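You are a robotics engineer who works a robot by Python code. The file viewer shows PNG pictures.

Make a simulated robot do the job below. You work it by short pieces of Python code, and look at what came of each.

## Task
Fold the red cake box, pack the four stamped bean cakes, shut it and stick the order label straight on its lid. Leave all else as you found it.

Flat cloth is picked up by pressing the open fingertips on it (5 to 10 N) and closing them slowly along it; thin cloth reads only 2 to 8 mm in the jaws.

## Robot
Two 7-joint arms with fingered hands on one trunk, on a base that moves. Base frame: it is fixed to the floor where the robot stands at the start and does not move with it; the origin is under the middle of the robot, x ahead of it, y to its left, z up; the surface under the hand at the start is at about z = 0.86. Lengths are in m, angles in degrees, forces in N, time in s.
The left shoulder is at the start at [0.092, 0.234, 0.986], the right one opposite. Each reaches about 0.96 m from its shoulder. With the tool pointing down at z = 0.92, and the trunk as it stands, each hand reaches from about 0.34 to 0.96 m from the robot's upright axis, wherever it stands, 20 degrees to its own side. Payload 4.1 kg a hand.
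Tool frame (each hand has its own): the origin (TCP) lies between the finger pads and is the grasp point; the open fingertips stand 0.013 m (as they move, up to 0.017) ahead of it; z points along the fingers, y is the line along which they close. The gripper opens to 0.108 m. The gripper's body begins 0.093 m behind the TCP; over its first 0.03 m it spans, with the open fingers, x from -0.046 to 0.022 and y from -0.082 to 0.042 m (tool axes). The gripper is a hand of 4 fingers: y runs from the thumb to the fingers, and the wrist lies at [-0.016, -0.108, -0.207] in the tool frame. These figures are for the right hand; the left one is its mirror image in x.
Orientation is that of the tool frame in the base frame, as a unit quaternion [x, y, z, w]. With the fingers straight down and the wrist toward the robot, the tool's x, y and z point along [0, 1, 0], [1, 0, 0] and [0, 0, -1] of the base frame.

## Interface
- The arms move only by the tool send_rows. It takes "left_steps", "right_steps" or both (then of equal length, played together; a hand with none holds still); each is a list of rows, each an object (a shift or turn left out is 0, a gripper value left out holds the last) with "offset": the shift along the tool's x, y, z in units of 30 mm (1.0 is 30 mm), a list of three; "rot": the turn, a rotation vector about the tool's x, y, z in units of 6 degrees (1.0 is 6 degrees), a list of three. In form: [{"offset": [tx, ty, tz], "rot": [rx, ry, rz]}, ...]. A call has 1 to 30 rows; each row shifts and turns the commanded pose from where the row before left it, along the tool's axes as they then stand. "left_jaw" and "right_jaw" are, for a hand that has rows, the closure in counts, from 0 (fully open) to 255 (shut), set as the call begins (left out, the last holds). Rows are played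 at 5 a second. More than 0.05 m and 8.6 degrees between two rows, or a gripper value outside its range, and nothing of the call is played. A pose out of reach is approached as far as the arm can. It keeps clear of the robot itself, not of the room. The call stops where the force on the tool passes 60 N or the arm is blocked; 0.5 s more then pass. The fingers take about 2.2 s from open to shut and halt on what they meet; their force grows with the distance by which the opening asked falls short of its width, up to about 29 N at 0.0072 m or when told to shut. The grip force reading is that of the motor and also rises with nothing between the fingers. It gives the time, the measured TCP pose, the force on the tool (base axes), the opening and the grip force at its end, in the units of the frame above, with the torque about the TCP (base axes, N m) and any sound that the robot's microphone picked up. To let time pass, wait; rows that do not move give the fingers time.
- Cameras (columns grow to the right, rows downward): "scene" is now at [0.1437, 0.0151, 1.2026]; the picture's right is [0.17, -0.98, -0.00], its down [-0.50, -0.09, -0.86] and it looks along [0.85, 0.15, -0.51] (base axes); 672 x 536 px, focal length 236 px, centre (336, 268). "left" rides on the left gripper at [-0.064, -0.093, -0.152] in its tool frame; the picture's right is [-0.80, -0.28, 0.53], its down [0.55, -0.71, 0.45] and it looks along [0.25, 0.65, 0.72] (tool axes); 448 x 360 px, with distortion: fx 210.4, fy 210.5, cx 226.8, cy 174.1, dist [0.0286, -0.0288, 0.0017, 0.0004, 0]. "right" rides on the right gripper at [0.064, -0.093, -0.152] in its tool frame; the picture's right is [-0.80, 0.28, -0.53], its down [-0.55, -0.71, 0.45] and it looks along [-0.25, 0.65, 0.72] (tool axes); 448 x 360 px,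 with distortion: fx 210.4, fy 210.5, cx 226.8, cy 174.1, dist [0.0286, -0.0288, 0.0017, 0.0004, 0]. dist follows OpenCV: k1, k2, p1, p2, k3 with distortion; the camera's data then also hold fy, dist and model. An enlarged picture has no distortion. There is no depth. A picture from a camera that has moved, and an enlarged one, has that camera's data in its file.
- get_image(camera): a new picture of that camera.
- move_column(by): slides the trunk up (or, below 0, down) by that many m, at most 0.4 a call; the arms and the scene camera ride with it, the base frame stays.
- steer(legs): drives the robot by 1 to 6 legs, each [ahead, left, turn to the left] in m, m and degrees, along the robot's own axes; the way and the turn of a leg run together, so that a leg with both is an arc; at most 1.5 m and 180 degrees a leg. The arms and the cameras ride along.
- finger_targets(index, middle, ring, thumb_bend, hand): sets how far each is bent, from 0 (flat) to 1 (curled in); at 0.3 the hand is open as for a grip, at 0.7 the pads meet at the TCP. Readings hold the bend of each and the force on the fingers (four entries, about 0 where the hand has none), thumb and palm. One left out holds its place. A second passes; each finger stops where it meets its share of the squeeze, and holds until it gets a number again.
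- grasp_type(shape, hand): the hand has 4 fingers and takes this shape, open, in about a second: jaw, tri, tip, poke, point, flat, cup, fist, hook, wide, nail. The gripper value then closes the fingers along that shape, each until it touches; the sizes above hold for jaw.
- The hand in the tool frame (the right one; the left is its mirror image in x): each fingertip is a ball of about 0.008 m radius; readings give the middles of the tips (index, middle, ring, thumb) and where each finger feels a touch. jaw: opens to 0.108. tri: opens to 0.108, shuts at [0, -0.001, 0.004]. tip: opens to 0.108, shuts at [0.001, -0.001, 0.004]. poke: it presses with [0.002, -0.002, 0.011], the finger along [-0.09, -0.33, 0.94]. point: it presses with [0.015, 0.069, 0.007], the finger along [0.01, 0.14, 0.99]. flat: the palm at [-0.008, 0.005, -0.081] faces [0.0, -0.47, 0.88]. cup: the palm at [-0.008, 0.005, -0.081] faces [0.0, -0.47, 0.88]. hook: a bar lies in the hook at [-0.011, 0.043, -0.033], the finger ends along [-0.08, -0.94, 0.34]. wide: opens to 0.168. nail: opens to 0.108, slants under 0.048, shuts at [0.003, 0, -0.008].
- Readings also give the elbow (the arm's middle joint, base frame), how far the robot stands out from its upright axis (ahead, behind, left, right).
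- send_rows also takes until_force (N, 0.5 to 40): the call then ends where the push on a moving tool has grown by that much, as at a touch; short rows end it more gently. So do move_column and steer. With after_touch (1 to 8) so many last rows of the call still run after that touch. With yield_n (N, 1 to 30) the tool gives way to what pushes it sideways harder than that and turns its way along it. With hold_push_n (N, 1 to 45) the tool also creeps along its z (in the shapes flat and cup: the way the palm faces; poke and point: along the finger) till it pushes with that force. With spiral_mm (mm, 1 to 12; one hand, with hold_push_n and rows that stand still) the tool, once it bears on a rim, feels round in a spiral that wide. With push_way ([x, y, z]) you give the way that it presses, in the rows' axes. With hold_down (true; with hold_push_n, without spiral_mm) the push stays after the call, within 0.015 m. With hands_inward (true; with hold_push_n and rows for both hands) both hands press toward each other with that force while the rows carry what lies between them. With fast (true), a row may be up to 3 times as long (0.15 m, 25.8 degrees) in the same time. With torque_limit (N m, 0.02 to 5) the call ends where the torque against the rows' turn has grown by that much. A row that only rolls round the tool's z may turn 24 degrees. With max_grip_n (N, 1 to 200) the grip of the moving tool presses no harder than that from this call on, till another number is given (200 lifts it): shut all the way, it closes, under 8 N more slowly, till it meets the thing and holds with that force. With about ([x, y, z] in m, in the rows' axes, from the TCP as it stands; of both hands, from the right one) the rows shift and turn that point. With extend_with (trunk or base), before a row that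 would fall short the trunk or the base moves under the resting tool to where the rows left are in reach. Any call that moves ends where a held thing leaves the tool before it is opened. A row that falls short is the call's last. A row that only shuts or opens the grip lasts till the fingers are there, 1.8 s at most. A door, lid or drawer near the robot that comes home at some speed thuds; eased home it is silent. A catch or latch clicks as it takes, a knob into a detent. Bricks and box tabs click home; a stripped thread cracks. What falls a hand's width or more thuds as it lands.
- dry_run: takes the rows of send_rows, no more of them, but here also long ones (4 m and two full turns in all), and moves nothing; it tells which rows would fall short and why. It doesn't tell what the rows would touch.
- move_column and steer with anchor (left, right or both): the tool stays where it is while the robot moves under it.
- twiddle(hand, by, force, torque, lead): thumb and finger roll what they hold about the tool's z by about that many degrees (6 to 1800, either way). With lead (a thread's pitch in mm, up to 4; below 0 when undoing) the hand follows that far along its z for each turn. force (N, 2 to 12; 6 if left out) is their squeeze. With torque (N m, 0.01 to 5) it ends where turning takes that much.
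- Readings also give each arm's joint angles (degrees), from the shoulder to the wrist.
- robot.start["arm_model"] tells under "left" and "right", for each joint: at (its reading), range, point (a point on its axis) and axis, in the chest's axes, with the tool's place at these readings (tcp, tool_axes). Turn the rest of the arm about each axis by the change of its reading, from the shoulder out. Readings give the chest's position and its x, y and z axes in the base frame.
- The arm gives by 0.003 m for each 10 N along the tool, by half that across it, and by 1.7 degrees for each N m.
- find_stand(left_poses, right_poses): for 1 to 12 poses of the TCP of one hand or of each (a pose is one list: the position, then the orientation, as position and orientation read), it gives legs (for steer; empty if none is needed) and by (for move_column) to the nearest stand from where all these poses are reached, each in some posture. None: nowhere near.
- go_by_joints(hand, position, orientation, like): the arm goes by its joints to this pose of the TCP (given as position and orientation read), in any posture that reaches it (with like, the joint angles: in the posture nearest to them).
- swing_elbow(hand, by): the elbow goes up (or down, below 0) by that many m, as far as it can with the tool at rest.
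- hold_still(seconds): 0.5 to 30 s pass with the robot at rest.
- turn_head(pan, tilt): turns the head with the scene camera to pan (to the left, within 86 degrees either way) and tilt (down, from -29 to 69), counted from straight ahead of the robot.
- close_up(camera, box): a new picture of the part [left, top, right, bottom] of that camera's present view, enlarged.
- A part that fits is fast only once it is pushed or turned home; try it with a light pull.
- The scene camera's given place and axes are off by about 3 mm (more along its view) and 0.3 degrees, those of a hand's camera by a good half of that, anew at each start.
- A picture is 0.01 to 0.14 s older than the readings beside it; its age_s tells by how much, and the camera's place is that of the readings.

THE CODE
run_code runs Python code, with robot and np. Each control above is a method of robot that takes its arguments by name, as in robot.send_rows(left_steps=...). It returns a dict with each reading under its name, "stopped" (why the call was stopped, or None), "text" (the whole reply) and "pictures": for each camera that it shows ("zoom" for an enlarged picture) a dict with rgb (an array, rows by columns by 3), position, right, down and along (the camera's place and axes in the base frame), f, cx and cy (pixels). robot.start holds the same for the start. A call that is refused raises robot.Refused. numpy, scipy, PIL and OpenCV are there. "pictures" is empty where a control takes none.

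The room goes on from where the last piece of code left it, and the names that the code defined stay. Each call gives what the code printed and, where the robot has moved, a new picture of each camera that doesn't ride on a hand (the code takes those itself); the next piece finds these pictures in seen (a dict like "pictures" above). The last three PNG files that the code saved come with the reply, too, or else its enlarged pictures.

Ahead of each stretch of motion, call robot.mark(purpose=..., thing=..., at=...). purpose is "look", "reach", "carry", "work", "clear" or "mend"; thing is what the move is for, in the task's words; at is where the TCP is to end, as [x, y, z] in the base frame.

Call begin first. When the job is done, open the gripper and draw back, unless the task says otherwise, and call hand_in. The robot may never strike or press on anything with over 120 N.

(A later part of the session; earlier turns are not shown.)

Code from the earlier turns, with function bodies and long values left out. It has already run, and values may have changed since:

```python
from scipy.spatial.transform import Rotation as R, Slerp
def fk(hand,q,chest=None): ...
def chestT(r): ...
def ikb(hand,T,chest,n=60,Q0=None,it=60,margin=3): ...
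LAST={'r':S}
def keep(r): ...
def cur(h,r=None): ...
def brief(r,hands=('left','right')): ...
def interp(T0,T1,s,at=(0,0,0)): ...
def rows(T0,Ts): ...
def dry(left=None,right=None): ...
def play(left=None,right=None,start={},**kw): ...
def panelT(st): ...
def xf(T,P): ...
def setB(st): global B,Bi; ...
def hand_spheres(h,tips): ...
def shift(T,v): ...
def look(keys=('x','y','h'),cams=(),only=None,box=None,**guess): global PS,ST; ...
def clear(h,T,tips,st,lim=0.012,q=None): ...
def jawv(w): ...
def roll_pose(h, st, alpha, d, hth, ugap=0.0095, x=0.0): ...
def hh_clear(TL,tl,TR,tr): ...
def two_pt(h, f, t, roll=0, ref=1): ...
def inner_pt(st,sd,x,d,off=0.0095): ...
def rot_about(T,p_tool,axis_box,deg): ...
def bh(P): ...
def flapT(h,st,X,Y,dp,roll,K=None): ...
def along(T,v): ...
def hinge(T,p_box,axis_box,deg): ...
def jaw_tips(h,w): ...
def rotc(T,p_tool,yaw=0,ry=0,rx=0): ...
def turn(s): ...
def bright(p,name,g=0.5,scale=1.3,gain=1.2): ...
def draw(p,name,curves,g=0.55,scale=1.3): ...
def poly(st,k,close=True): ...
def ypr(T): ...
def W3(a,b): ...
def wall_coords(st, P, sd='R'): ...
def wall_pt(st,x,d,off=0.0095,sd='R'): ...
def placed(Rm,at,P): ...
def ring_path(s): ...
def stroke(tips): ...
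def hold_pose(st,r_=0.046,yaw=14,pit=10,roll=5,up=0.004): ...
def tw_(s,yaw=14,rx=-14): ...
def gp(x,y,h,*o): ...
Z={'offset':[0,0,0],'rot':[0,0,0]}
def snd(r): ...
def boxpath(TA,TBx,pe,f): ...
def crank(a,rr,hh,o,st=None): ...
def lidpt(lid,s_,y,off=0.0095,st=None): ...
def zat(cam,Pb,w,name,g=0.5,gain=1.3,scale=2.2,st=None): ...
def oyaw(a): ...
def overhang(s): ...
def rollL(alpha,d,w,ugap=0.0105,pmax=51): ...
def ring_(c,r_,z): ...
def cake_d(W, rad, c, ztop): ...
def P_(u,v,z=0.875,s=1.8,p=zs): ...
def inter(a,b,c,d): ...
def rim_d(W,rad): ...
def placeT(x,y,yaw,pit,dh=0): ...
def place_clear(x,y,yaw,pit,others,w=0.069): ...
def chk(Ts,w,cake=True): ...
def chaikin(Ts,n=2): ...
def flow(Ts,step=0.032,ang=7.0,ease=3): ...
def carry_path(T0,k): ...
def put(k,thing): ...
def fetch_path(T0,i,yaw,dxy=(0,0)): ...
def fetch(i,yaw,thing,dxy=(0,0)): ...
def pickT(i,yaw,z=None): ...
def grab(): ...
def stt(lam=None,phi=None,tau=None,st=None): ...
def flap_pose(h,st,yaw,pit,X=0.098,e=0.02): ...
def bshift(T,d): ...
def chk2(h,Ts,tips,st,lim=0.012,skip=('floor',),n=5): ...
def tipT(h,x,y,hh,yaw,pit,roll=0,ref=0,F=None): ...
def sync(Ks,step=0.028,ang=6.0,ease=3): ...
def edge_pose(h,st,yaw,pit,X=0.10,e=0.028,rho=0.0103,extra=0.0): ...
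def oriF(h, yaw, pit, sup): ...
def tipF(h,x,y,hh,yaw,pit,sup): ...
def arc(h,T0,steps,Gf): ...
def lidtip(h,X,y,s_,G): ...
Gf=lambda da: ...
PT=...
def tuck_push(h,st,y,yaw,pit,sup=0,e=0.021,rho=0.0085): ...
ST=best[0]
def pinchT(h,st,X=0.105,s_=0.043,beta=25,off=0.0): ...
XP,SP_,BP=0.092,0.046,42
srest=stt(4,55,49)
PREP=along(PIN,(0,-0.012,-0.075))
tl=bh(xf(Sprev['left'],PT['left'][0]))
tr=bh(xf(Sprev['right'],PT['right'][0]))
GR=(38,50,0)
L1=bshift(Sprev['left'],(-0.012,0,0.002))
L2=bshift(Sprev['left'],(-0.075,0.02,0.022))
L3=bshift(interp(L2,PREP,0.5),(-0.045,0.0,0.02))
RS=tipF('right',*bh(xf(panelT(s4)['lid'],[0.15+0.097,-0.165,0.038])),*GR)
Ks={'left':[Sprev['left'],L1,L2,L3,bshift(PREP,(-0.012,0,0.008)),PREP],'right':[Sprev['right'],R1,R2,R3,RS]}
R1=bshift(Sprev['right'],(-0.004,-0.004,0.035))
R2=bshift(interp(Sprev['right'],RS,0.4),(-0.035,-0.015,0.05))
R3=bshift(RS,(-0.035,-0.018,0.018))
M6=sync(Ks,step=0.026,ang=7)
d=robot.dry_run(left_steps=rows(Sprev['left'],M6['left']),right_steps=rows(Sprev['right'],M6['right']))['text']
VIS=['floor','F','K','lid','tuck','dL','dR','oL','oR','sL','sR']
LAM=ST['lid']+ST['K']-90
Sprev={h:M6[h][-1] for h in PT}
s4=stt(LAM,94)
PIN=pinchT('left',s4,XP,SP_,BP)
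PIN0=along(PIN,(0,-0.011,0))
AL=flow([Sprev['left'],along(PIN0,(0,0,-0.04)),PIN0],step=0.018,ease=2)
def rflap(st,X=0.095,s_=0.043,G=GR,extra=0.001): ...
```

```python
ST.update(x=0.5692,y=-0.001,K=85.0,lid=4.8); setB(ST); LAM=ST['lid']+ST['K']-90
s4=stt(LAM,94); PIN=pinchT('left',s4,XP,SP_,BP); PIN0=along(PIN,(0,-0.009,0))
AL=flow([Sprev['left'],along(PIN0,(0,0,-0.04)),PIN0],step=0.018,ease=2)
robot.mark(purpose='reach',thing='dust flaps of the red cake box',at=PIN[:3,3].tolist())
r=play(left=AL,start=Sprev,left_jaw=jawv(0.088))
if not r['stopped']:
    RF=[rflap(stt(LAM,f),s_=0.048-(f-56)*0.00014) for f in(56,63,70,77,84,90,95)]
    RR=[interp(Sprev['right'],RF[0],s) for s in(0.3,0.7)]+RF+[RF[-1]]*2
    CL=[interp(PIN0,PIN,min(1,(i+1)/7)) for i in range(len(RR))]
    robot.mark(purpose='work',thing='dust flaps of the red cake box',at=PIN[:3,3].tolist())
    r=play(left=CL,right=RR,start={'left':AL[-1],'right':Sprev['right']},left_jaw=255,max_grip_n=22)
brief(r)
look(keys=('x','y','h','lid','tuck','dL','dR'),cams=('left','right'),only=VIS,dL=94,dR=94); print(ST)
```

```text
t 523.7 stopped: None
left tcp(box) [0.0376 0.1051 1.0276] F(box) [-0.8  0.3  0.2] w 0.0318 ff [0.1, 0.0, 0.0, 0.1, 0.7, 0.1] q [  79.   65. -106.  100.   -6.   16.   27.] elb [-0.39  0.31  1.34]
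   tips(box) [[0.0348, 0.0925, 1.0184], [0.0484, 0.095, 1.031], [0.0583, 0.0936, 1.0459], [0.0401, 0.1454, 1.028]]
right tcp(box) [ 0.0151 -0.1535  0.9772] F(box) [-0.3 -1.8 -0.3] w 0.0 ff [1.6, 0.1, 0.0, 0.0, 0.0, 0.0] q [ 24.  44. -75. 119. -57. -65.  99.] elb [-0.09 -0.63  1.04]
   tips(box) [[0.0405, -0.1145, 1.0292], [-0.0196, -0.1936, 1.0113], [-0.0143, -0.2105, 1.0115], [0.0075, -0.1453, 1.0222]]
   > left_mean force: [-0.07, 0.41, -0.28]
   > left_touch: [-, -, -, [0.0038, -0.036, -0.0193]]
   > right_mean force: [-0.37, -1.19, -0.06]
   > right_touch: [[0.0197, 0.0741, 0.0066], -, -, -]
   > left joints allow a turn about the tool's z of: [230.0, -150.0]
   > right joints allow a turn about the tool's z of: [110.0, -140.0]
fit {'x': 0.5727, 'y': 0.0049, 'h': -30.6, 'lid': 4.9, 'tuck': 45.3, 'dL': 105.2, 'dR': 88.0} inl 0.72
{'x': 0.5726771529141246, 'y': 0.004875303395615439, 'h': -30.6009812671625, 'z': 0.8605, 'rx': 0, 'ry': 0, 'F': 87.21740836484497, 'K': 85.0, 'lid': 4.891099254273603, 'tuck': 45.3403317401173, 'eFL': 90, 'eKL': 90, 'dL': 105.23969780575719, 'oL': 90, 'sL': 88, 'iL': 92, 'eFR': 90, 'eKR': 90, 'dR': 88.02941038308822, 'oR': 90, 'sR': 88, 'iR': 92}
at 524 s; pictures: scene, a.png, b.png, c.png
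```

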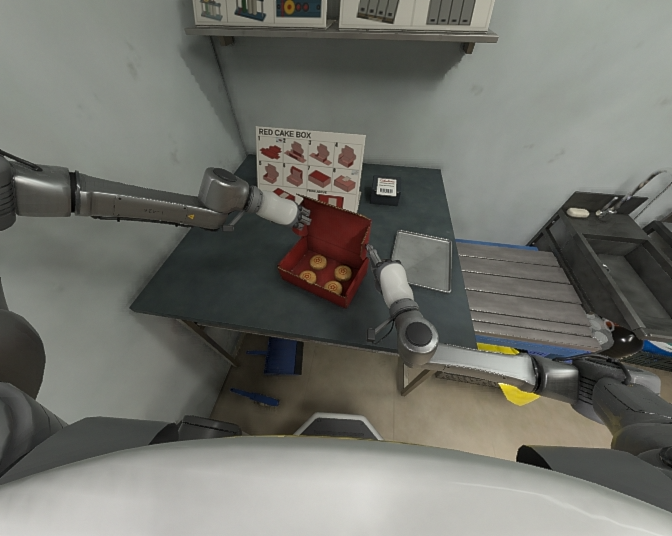

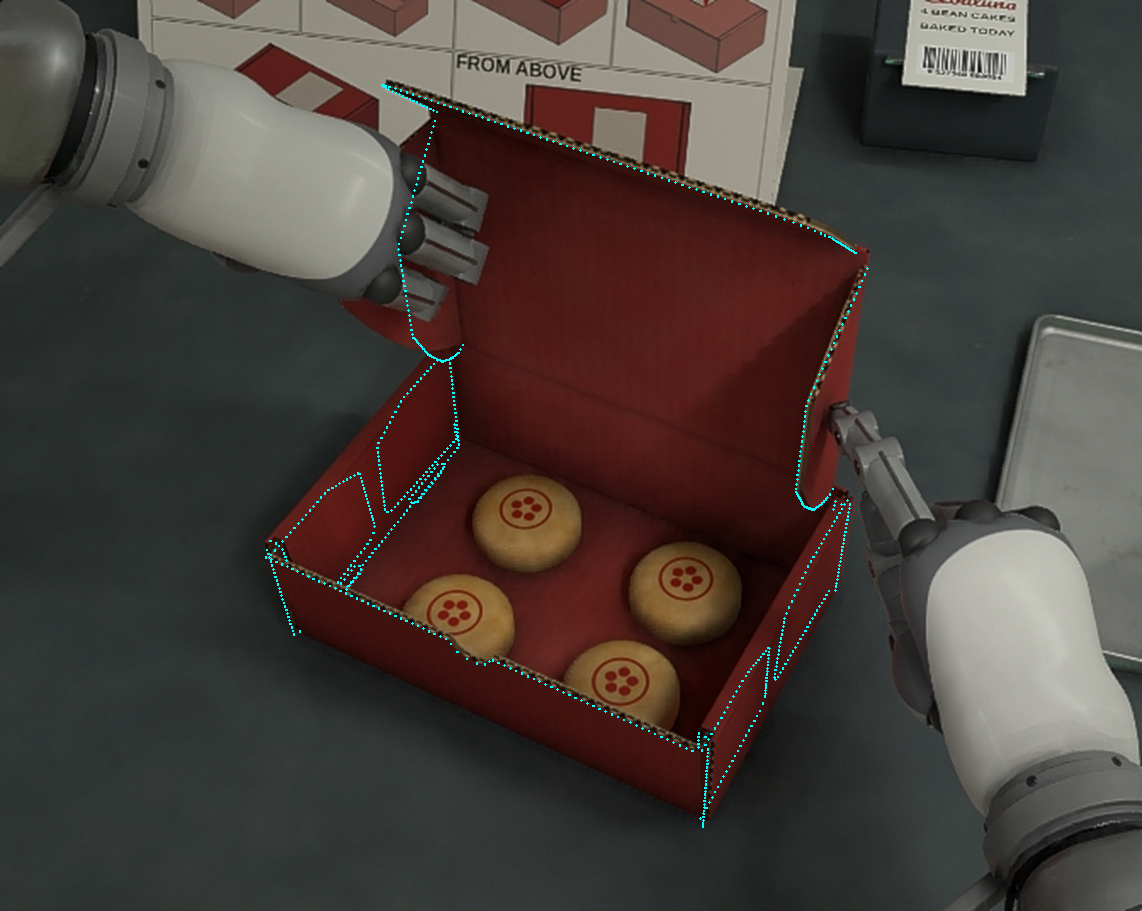

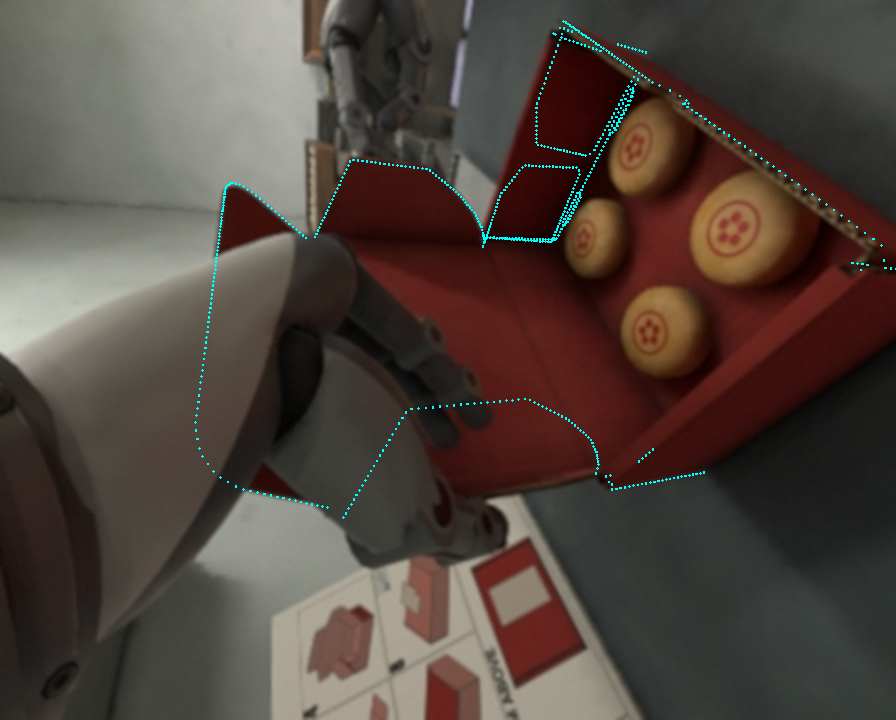

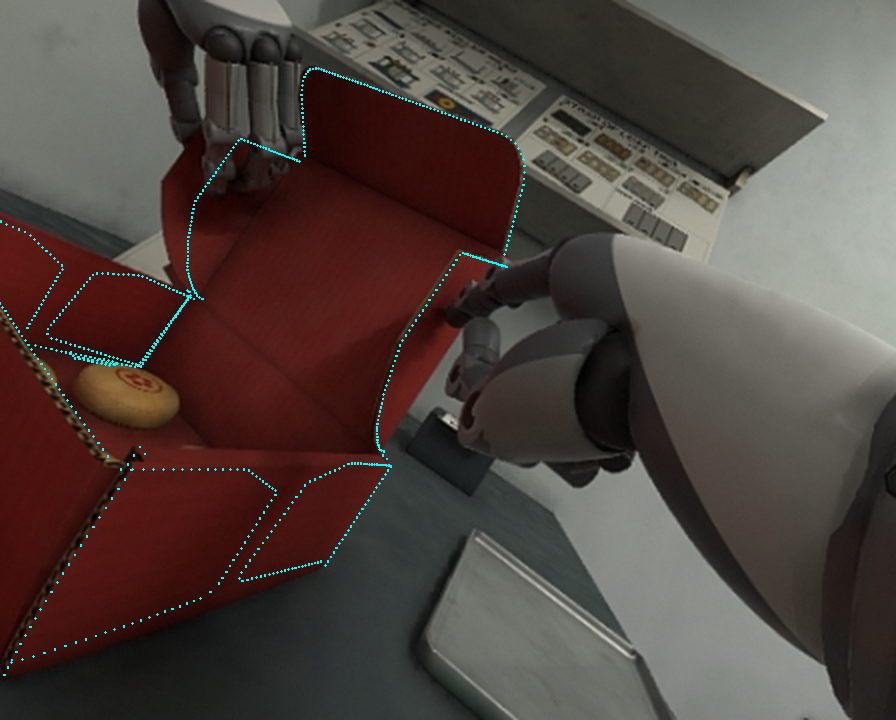

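```python
r=keep(robot.send_rows(left_steps=[Z],left_jaw=255,max_grip_n=22)); brief(r); print(r['left_fingertips'],r['left_gripper_force'])
look(keys=('x','y','h','lid','tuck','dL','dR'),cams=('left','right'),only=VIS,dL=80); print(ST)
```

```text
t 525.7 stopped: None
left tcp(box) [0.0363 0.098  1.0307] F(box) [-1.   2.1  2.5] w 0.0001 ff [11.7, 5.3, 0.2, 0.0, 18.1, 0.0] q [  79.   65. -106.  100.   -6.   16.   28.] elb [-0.39  0.3   1.34]
   tips(box) [[0.0326, 0.1017, 1.0252], [0.0453, 0.101, 1.0352], [0.0557, 0.0996, 1.0487], [0.036, 0.1149, 1.0295]]
right tcp(box) [ 0.014  -0.1583  0.9791] F(box) [ 0.2 -0.3  0.1] w 0.1036 ff [1.1, 0.0, 0.1, 0.0, 0.1, 0.0] q [ 24.  44. -75. 119. -57. -65.  99.] elb [-0.09 -0.64  1.04]
   tips(box) [[0.0395, -0.1212, 1.0304], [-0.0206, -0.1987, 1.013], [-0.0153, -0.2155, 1.0132], [0.0063, -0.1503, 1.0242]]
   > left_mean force: [-1.13, 1.88, 2.94]
   > left_touch: [[-0.0063, -0.0089, 0.002], [0.0108, -0.0078, 0.0033], -, [-0.0008, -0.0113, 0.0009]]
   > right_mean force: [-0.58, -1.2, 0.47]
   > right_touch: [[0.018, 0.072, 0.0063], -, -, -]
   > left joints allow a turn about the tool's z of: [230.0, -150.0]
[[-0.0062, -0.004, 0.0017], [0.0098, -0.0024, 0.0028], [0.0265, -0.0001, -0.0002], [-0.0001, -0.0169, 0.0014]] 22.3
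fit {'x': 0.5726, 'y': 0.0046, 'h': -30.9, 'lid': 4.9, 'tuck': 45.6, 'dL': 72.7, 'dR': 86.8} inl 0.77
{'x': 0.5726195804466752, 'y': 0.00460358364962831, 'h': -30.903022941205954, 'z': 0.8605, 'rx': 0, 'ry': 0, 'F': 87.21740836484497, 'K': 85.0, 'lid': 4.861189563150619, 'tuck': 45.61197653706497, 'eFL': 90, 'eKL': 90, 'dL': 72.66243075470791, 'oL': 90, 'sL': 88, 'iL': 92, 'eFR': 90, 'eKR': 90, 'dR': 86.83207184816999, 'oR': 90, 'sR': 88, 'iR': 92}
at 526 s; pictures: scene, a.png, b.png, c.png
```

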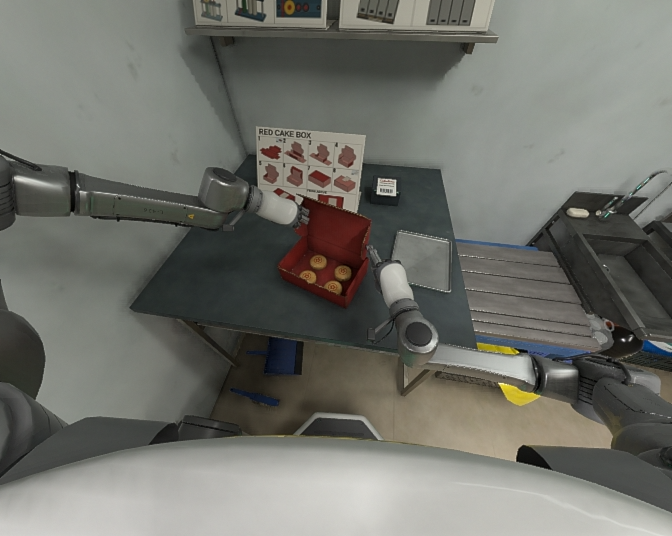

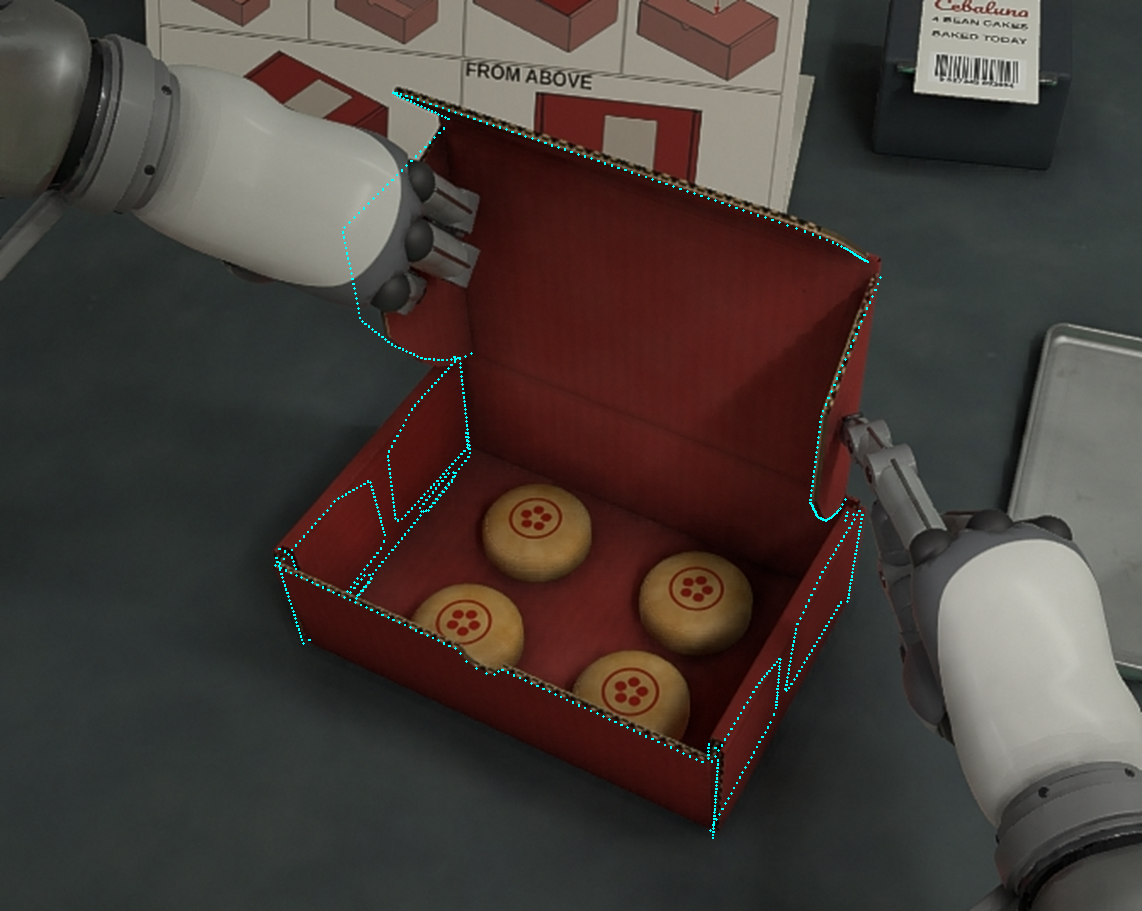

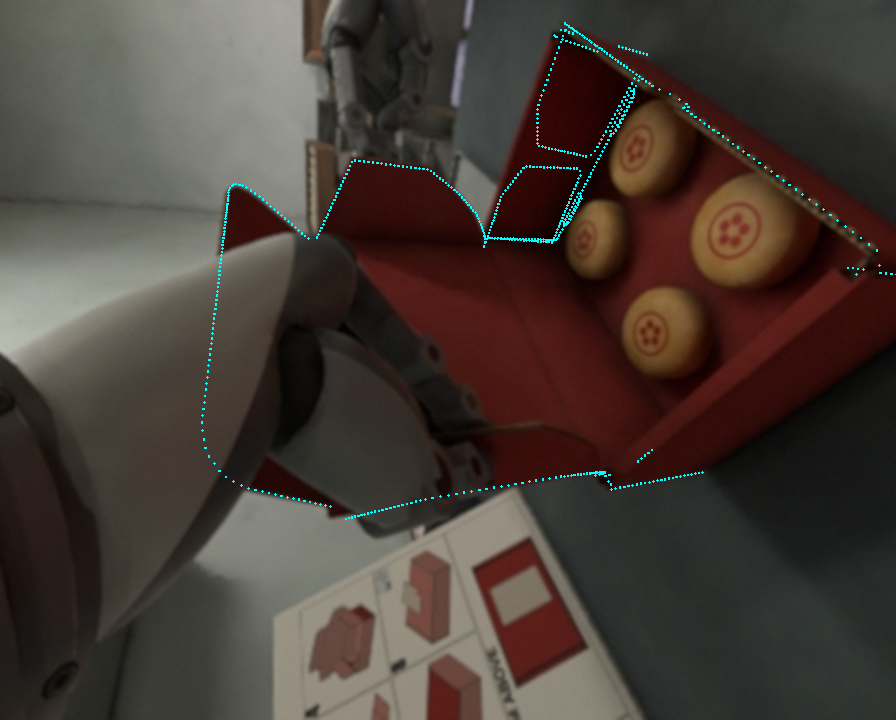

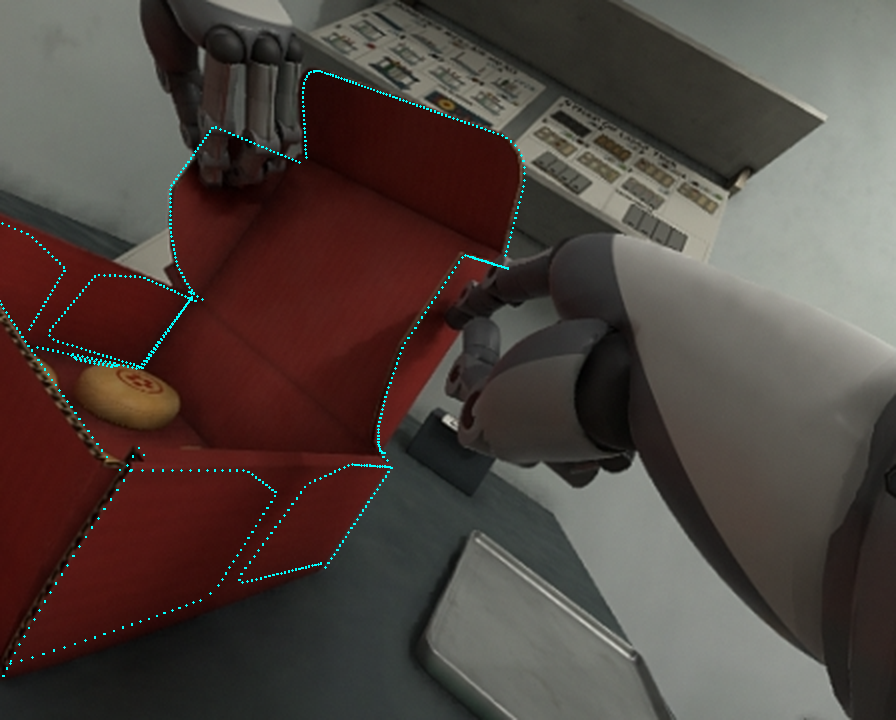

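```python
look(keys=('x','y','h','lid','dL','dR'),cams=('left','right'),only=VIS,dL=90); print(ST)
r=LAST['r']
for h in PT:
    tc=np.array([t for t in r[h+'_touch'] if t is not None and len(t)==3],float) if False else None
print(r['left_touch'])
for t in r['left_touch']:
    if t is not None and not isinstance(t,str): print(xf(np.linalg.inv(panelT(ST)['lid']),xf(cur('left'),np.array(t))).round(4))
print(xf(np.linalg.inv(panelT(ST)['lid']),xf(cur('right'),np.array(r['right_touch'][0]))).round(4))
zat('left',(0.06,0.108,0.11),130,'b.png',g=0.5,gain=1.3)
zat('scene',(0.06,0.108,0.10),50,'c.png',g=0.5,gain=1.3);
```

```text
fit {'x': 0.5725, 'y': 0.005, 'h': -30.7, 'lid': 4.8, 'dL': 91.1, 'dR': 86.5} inl 0.77
{'x': 0.5725095147436181, 'y': 0.005016130099419251, 'h': -30.680706773439333, 'z': 0.8605, 'rx': 0, 'ry': 0, 'F': 87.21740836484497, 'K': 85.0, 'lid': 4.817296386270899, 'tuck': 45.61197653706497, 'eFL': 90, 'eKL': 90, 'dL': 91.14192962249979, 'oL': 90, 'sL': 88, 'iL': 92, 'eFR': 90, 'eKR': 90, 'dR': 86.5079318496912, 'oR': 90, 'sR': 88, 'iR': 92}
[[-0.0063, -0.0089, 0.002], [0.0108, -0.0078, 0.0033], None, [-0.0008, -0.0113, 0.0009]]
[0.2415 0.1066 0.0512]
[0.2521 0.1065 0.0377]
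[0.246  0.1092 0.0481]
[ 0.2471 -0.1128  0.0403]
at 526 s; pictures: a.png, b.png, c.png
```

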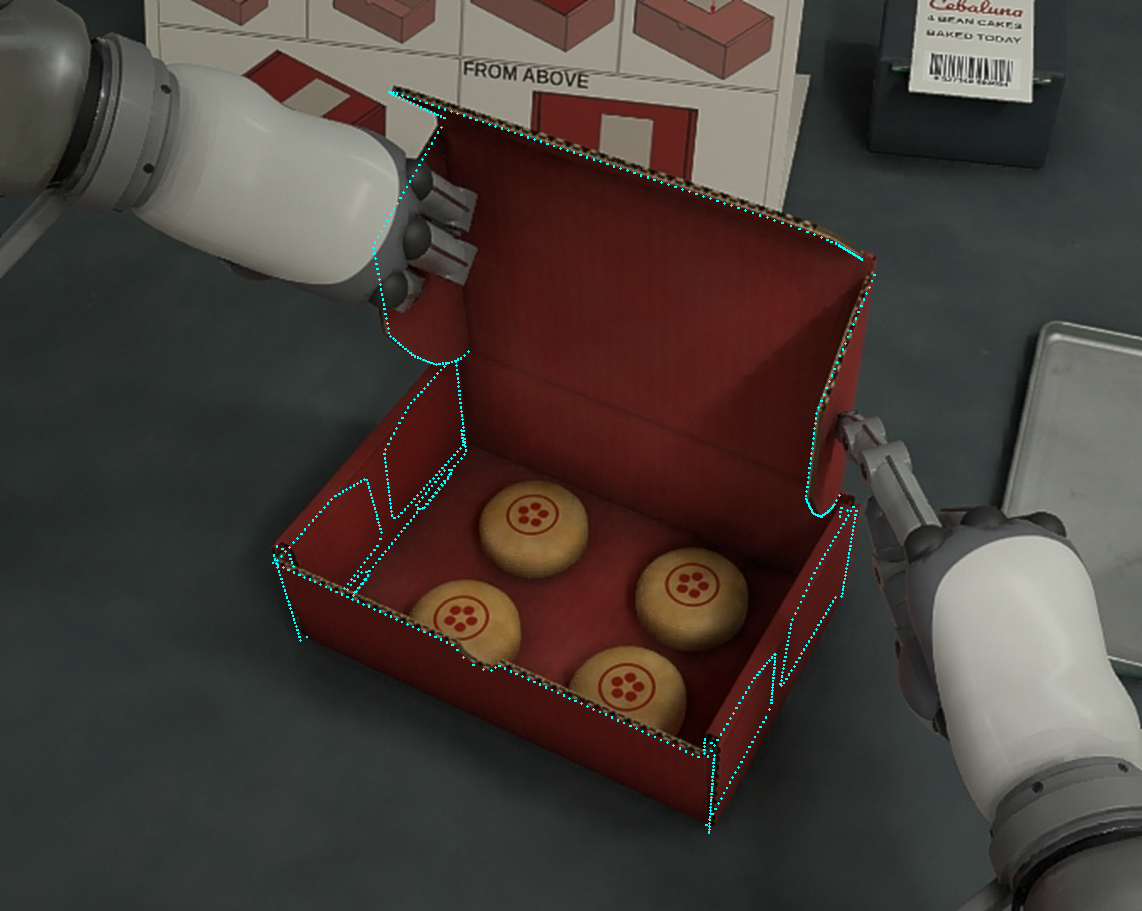

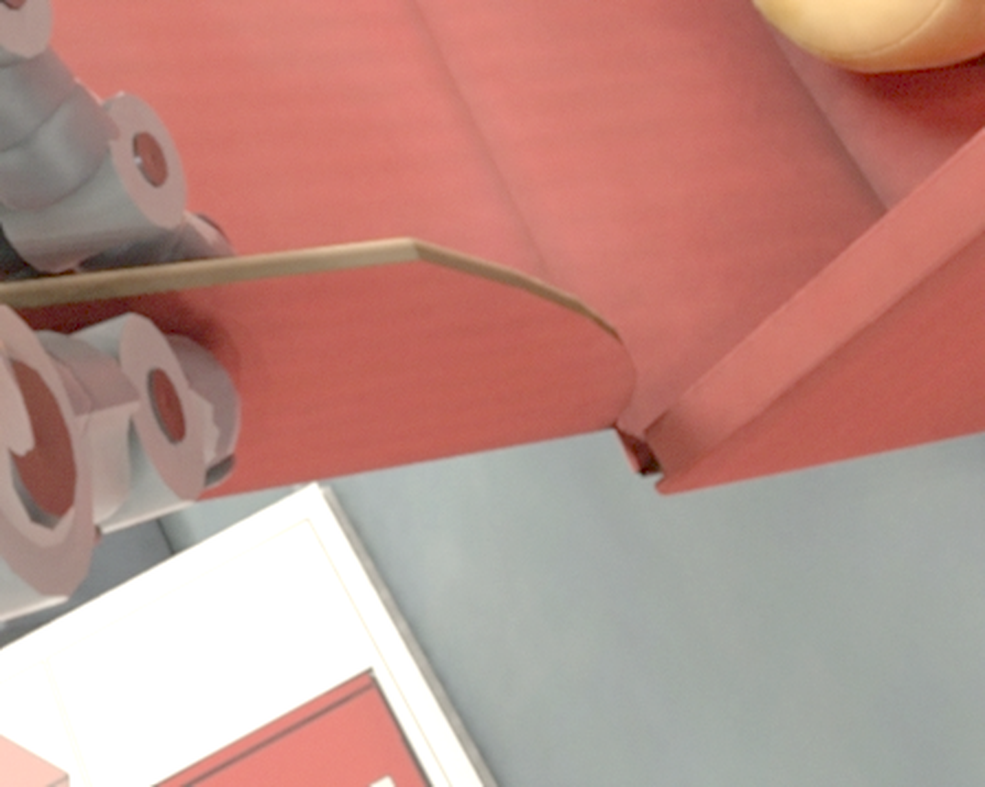

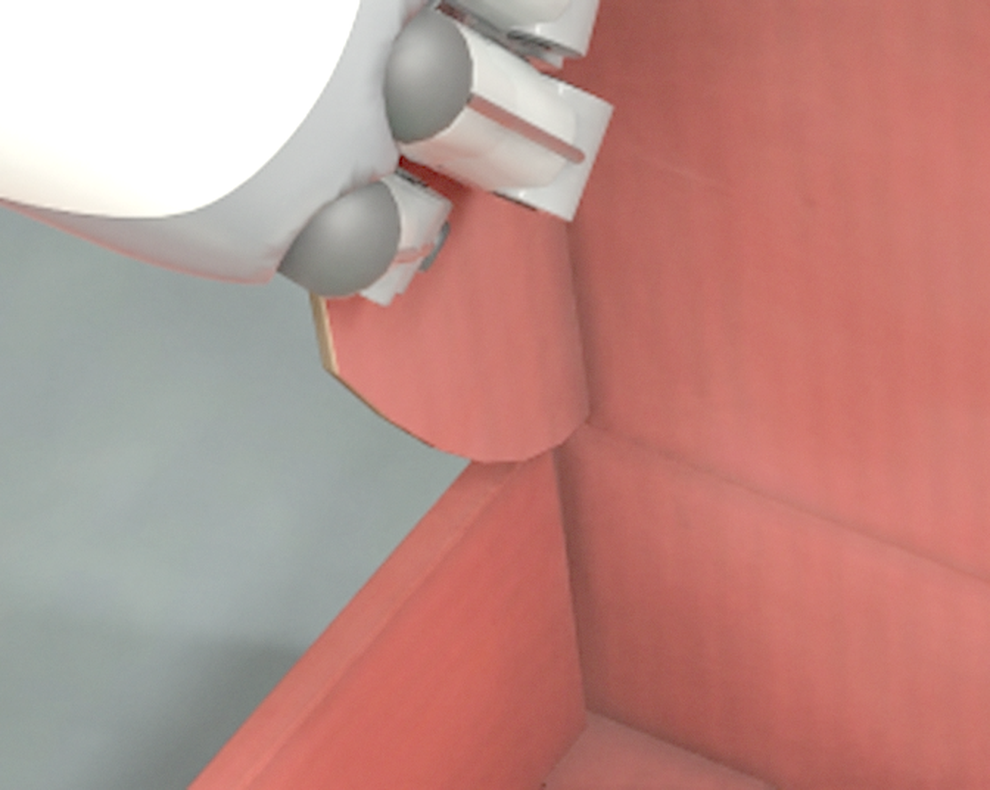

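```python
Sprev={'left':CL[-1],'right':RR[-1]}
LAM=ST['lid']+ST['K']-90
relL=np.linalg.inv(panelT(ST)['dL'])@Sprev['left']; ST0=dict(ST)
def leadL(lam,phi,dz=0.001): return shift(panelT(stt(lam,phi,st=ST0))['dL']@relL,(0,0,-dz))
def leadR(lam,phi): return rflap(stt(lam,phi,st=ST0),X=0.097,s_=0.043,G=(38+lam*0.2,50-lam*0.12,0),extra=0.001)
print(bh(xf(Sprev['right'],PT['right'][0])),bh(xf(leadR(LAM,86.5),PT['right'][0])),bh(xf(leadR(LAM,96),PT['right'][0])))
SC=[(LAM,94,91),(LAM+1,96.5,96),(4,97,97),(8,97,97),(13,97,97),(18,97,97),(23,97,97),(26,97,97)]
LL=[leadL(l,fl) for l,fl,fr in SC]; RR2=[leadR(l,fr) for l,fl,fr in SC]
dry(left=LL+[leadL(45,96)],right=RR2+[leadR(45,96)])
robot.mark(purpose='work',thing='lid of the red cake box',at=LL[-1][:3,3].tolist())
r=play(left=LL,right=RR2,start=Sprev,until_force=14); brief(r); print(snd(r))
look(keys=('x','y','h','lid','dL','dR','tuck'),cams=('left','right'),only=VIS,lid=30,dL=96,dR=96); print(ST)
```

```text
[ 0.041  -0.1191  0.1679] [ 0.0413 -0.1186  0.1699] [ 0.04   -0.1115  0.1699]
every row is in reach
left fingertips at the last pose, as now bent (base frame): [[0.609, 0.096, 0.956], [0.611, 0.095, 0.973], [0.609, 0.095, 0.991], [0.615, 0.108, 0.962]]
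right fingertips at the last pose, as now bent (base frame): [[0.502, -0.085, 0.97], [0.418, -0.135, 0.962], [0.416, -0.153, 0.963], [0.461, -0.1, 0.967]]
t 528.4 stopped: None
left tcp(box) [0.0002 0.0922 0.9987] F(box) [-1.4  0.7  4.9] w 0.0001 ff [11.8, 5.7, 0.8, 0.1, 19.3, 0.1] q [ 28.  60. -57. 107. -21.   6.   4.] elb [-0.52  0.29  1.13]
   tips(box) [[-0.0015, 0.0967, 0.9916], [0.0055, 0.0965, 1.0075], [0.0096, 0.0963, 1.0249], [-0.0011, 0.1092, 0.9963]]
right tcp(box) [-0.0221 -0.155   0.9543] F(box) [-0.2 -1.9  0.3] w 0.0 ff [1.7, 0.0, 0.0, 0.0, 0.0, 0.1] q [ 24.  44. -78. 119. -58. -63.  99.] elb [-0.1  -0.64  1.04]
   tips(box) [[0.001, -0.112, 1.004], [-0.0514, -0.197, 0.9911], [-0.0447, -0.2133, 0.9916], [-0.0285, -0.146, 0.9994]]
   > left_touch: [[-0.0072, -0.0108, 0.0015], [0.0099, -0.0084, 0.0019], [0.0282, -0.0077, 0.0002], [0.0007, -0.0123, 0.0012]]
   > right_touch: [[0.02, 0.0741, 0.0064], -, -, -]
   > left joints allow a turn about the tool's z of: [70.0, -100.0]
   > right joints allow a turn about the tool's z of: [110.0, -140.0]
[]
fit {'x': 0.5729, 'y': 0.0042, 'h': -31.3, 'lid': 31.6, 'dL': 96.1, 'dR': 98.2, 'tuck': 45.1} inl 0.73
{'x': 0.5728569015418294, 'y': 0.004198266274127538, 'h': -31.293915139626147, 'z': 0.8605, 'rx': 0, 'ry': 0, 'F': 87.21740836484497, 'K': 85.0, 'lid': 31.63339171801782, 'tuck': 45.14820661658756, 'eFL': 90, 'eKL': 90, 'dL': 96.13544818264505, 'oL': 90, 'sL': 88, 'iL': 92, 'eFR': 90, 'eKR': 90, 'dR': 98.18815387338287, 'oR': 90, 'sR': 88, 'iR': 92}
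at 528 s; pictures: scene, a.png, b.png, c.png
```

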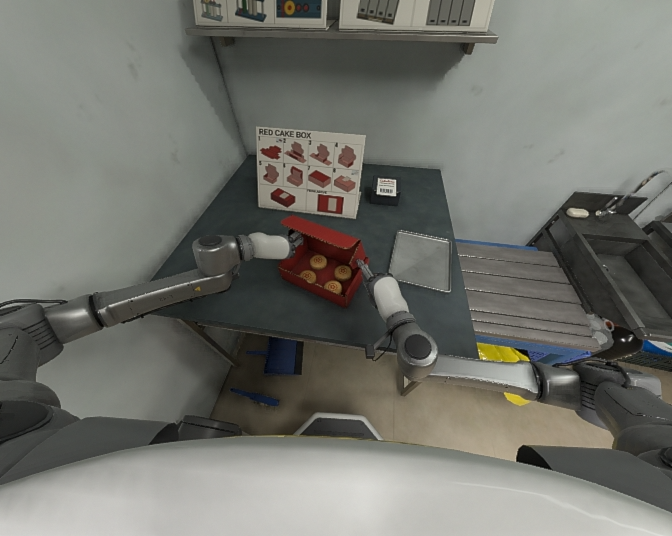

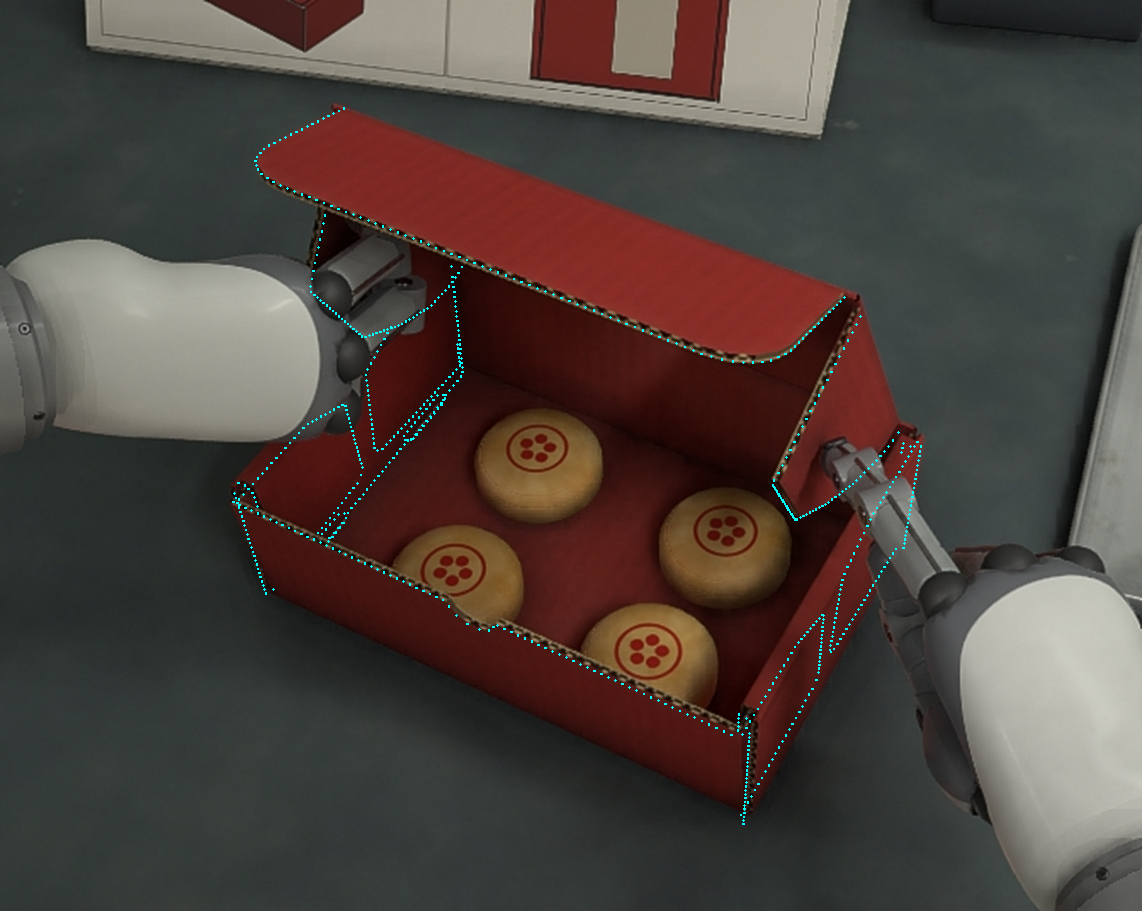

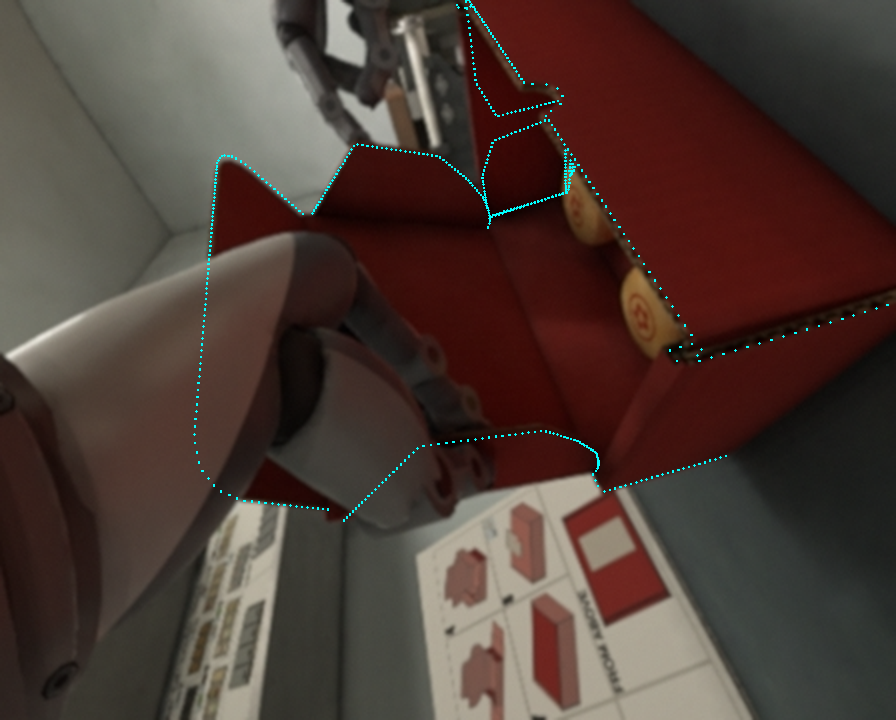

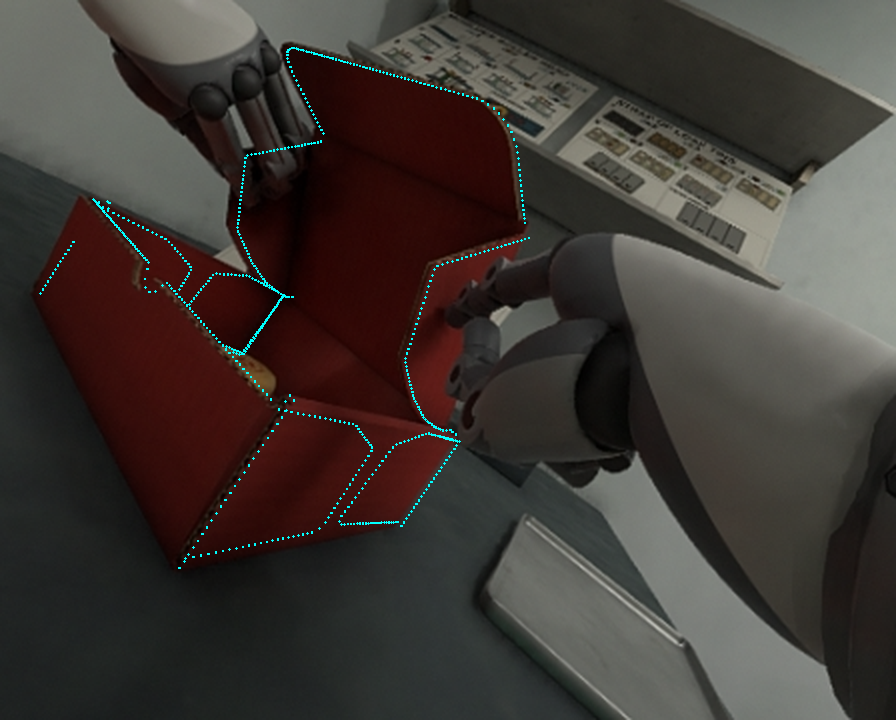

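```python
Sprev={'left':LL[-1],'right':RR2[-1]}
for l in(38,42,45,48):
    T=leadL(l,96); q=ikb('left',T,chestT(LAST['r']),Q0=[LAST['r']['left_joint angles']],it=80)[0][0]
    Tr=leadR(l,96); qr=ikb('right',Tr,chestT(LAST['r']),Q0=[LAST['r']['right_joint angles']],it=80)[0][0]
    print(l,[c for c in clear('left',T,LAST['r']['left_fingertips'],stt(l,96),0.04,q=q) if c[1] in('table','F','sL','oL')][:4],[c for c in clear('right',Tr,PT['right'],stt(l,96),0.04,q=qr) if c[1] in('table','F','sR','oR')][:2])
    Sp,N=hand_spheres('left',LAST['r']['left_fingertips']); W=xf(T,Sp[:,:3]); print('   low',[(n,round(float((W[N==n,2]-Sp[N==n,3]).min()-0.859),3)) for n in('camera','wrist','palm')], fk('left',q,chestT(LAST['r']))[1][3:7].round(3).tolist())
```

```text
38 [] [(39, 'oR', 'index tip')]
   low [('camera', 0.049), ('wrist', 0.113), ('palm', 0.112)] [[0.208, 0.481, 1.044], [0.294, 0.425, 1.002], [0.472, 0.275, 1.02], [0.498, 0.227, 1.015]]
42 [] [(32, 'sR', 'index tip'), (33, 'oR', 'index tip')]
   low [('camera', 0.03), ('wrist', 0.091), ('palm', 0.096)] [[0.189, 0.464, 1.02], [0.277, 0.413, 0.978], [0.467, 0.278, 0.999], [0.493, 0.229, 0.997]]
45 [] [(27, 'sR', 'index tip'), (28, 'oR', 'index tip')]
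   low [('camera', 0.015), ('wrist', 0.072), ('palm', 0.084)] [[0.177, 0.45, 1.004], [0.267, 0.403, 0.962], [0.464, 0.279, 0.982], [0.491, 0.231, 0.983]]
48 [(-4, 'table', 'arm'), (1, 'table', 'camera')] [(21, 'sR', 'index tip'), (22, 'oR', 'index tip')]
   low [('camera', 0.001), ('wrist', 0.053), ('palm', 0.071)] [[0.167, 0.436, 0.991], [0.258, 0.392, 0.947], [0.462, 0.28, 0.965], [0.489, 0.232, 0.969]]
at 528 s; pictures: none, as the robot has not moved
```

```python
def leadL2(l,back):
    T=leadL(l,96); pv=xf(T,[0,-0.011,0.001]); ax=T[:3,1]
    best=None
    for sg in(1,-1):
        Rr=R.from_rotvec(ax*np.radians(sg*back)).as_matrix(); T2=T.copy(); T2[:3,:3]=Rr@T[:3,:3]; T2[:3,3]=pv+Rr@(T[:3,3]-pv)
        if best is None or T2[2,2]<best[2,2]: best=T2
    return best
LL=[leadL2(l,(l-26)*0.13) for l in(29,33,37,41,43)]; RR2=[leadR(l,96) for l in(29,33,37,41,43)]
r=play(left=LL,right=RR2,start=Sprev,until_force=14); brief(r); print(snd(r))
look(keys=('x','y','h','lid','dL','dR','tuck'),cams=('left','right'),only=VIS,lid=48,dL=95,dR=96); print(ST)
LAM=ST['lid']+ST['K']-90
Sprev={'left':LL[-1],'right':RR2[-1]}
def rtop(lam,X=0.118,y=-0.062,G=(85,35,0),gap=0.0): return tipF('right',*bh(xf(panelT(stt(lam))['lid'],[0.15+X,y,-0.0092-gap])),*G)
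t0=bh(xf(Sprev['right'],PT['right'][0])); t1=bh(xf(rtop(LAM),PT['right'][0])); print(t0,t1)
KR=[Sprev['right'],tipF('right',t0[0]+0.004,-0.14,t0[2]+0.008,52,44,0),tipF('right',t1[0]+0.018,-0.14,t1[2]+0.012,70,39,0),tipF('right',t1[0]+0.018,-0.07,t1[2]+0.018,83,35,0),rtop(LAM,gap=-0.001)]
PR=flow(KR,step=0.02,ease=2); print(len(PR)); chk2('right',PR[1:],PT['right'],{**ST,'dR':90},0.012); print(hh_clear(Sprev['left'],r['left_fingertips'],PR[-1],PT['right'])); dry(right=PR)
```

```text
t 530.2 stopped: None
left tcp(box) [-0.0157  0.0946  0.9715] F(box) [-1.5  0.2  3.9] w 0.0001 ff [10.6, 7.2, 0.5, 0.1, 18.9, 0.1] q [ 11.  45. -39. 100. -24.  20. -16.] elb [-0.57  0.2   1.03]
   tips(box) [[-0.0155, 0.0991, 0.9642], [-0.0132, 0.1, 0.9807], [-0.0126, 0.0993, 0.9991], [-0.0162, 0.1116, 0.9688]]
right tcp(box) [-0.0374 -0.1582  0.9278] F(box) [ 0.  -1.7  1.2] w 0.1039 ff [1.5, 0.1, 0.0, 0.0, 0.0, 0.0] q [ 22.  45. -80. 118. -59. -59. 101.] elb [-0.1  -0.65  1.03]
   tips(box) [[-0.0152, -0.1143, 0.9753], [-0.0633, -0.2009, 0.9664], [-0.0556, -0.2167, 0.9671], [-0.0431, -0.1485, 0.9728]]
   > left_touch: [[-0.0068, -0.0101, 0.0014], [0.0104, -0.009, 0.0019], [0.0285, -0.007, 0.0001], [0.0001, -0.0123, 0.0021]]
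   > right_touch: [[0.0204, 0.073, 0.0057], -, -, -]
   > left joints allow a turn about the tool's z of: [190.0, -120.0]
   > right joints allow a turn about the tool's z of: [110.0, -140.0]
[]
fit {'x': 0.5735, 'y': 0.0037, 'h': -31.1, 'lid': 48.5, 'dL': 94.3, 'dR': 96.5, 'tuck': 44.0} inl 0.76
{'x': 0.5734988909781253, 'y': 0.00366572059312337, 'h': -31.115773075786013, 'z': 0.8605, 'rx': 0, 'ry': 0, 'F': 87.21740836484497, 'K': 85.0, 'lid': 48.51995814801608, 'tuck': 43.99880725397563, 'eFL': 90, 'eKL': 90, 'dL': 94.33085855992204, 'oL': 90, 'sL': 88, 'iL': 92, 'eFR': 90, 'eKR': 90, 'dR': 96.51182716121723, 'oR': 90, 'sR': 88, 'iR': 92}
[-0.0154 -0.1109  0.1139] [ 0.0088 -0.062   0.1646]
11
right [((-1, 'lid', 'index tip'), [0.018, -0.118, 0.126]), ((8, 'lid', 'index tip'), [0.024, -0.121, 0.132])] [ 41.  57. -69. 106. -57.   1. 117.]
(0.124, 'middle', 'index tip')
every row is in reach
right fingertips at the last pose, as now bent (base frame): [[0.548, -0.052, 1.024], [0.513, -0.144, 1.033], [0.523, -0.16, 1.035], [0.526, -0.09, 1.03]]
at 530 s; pictures: scene, a.png, b.png, c.png
```

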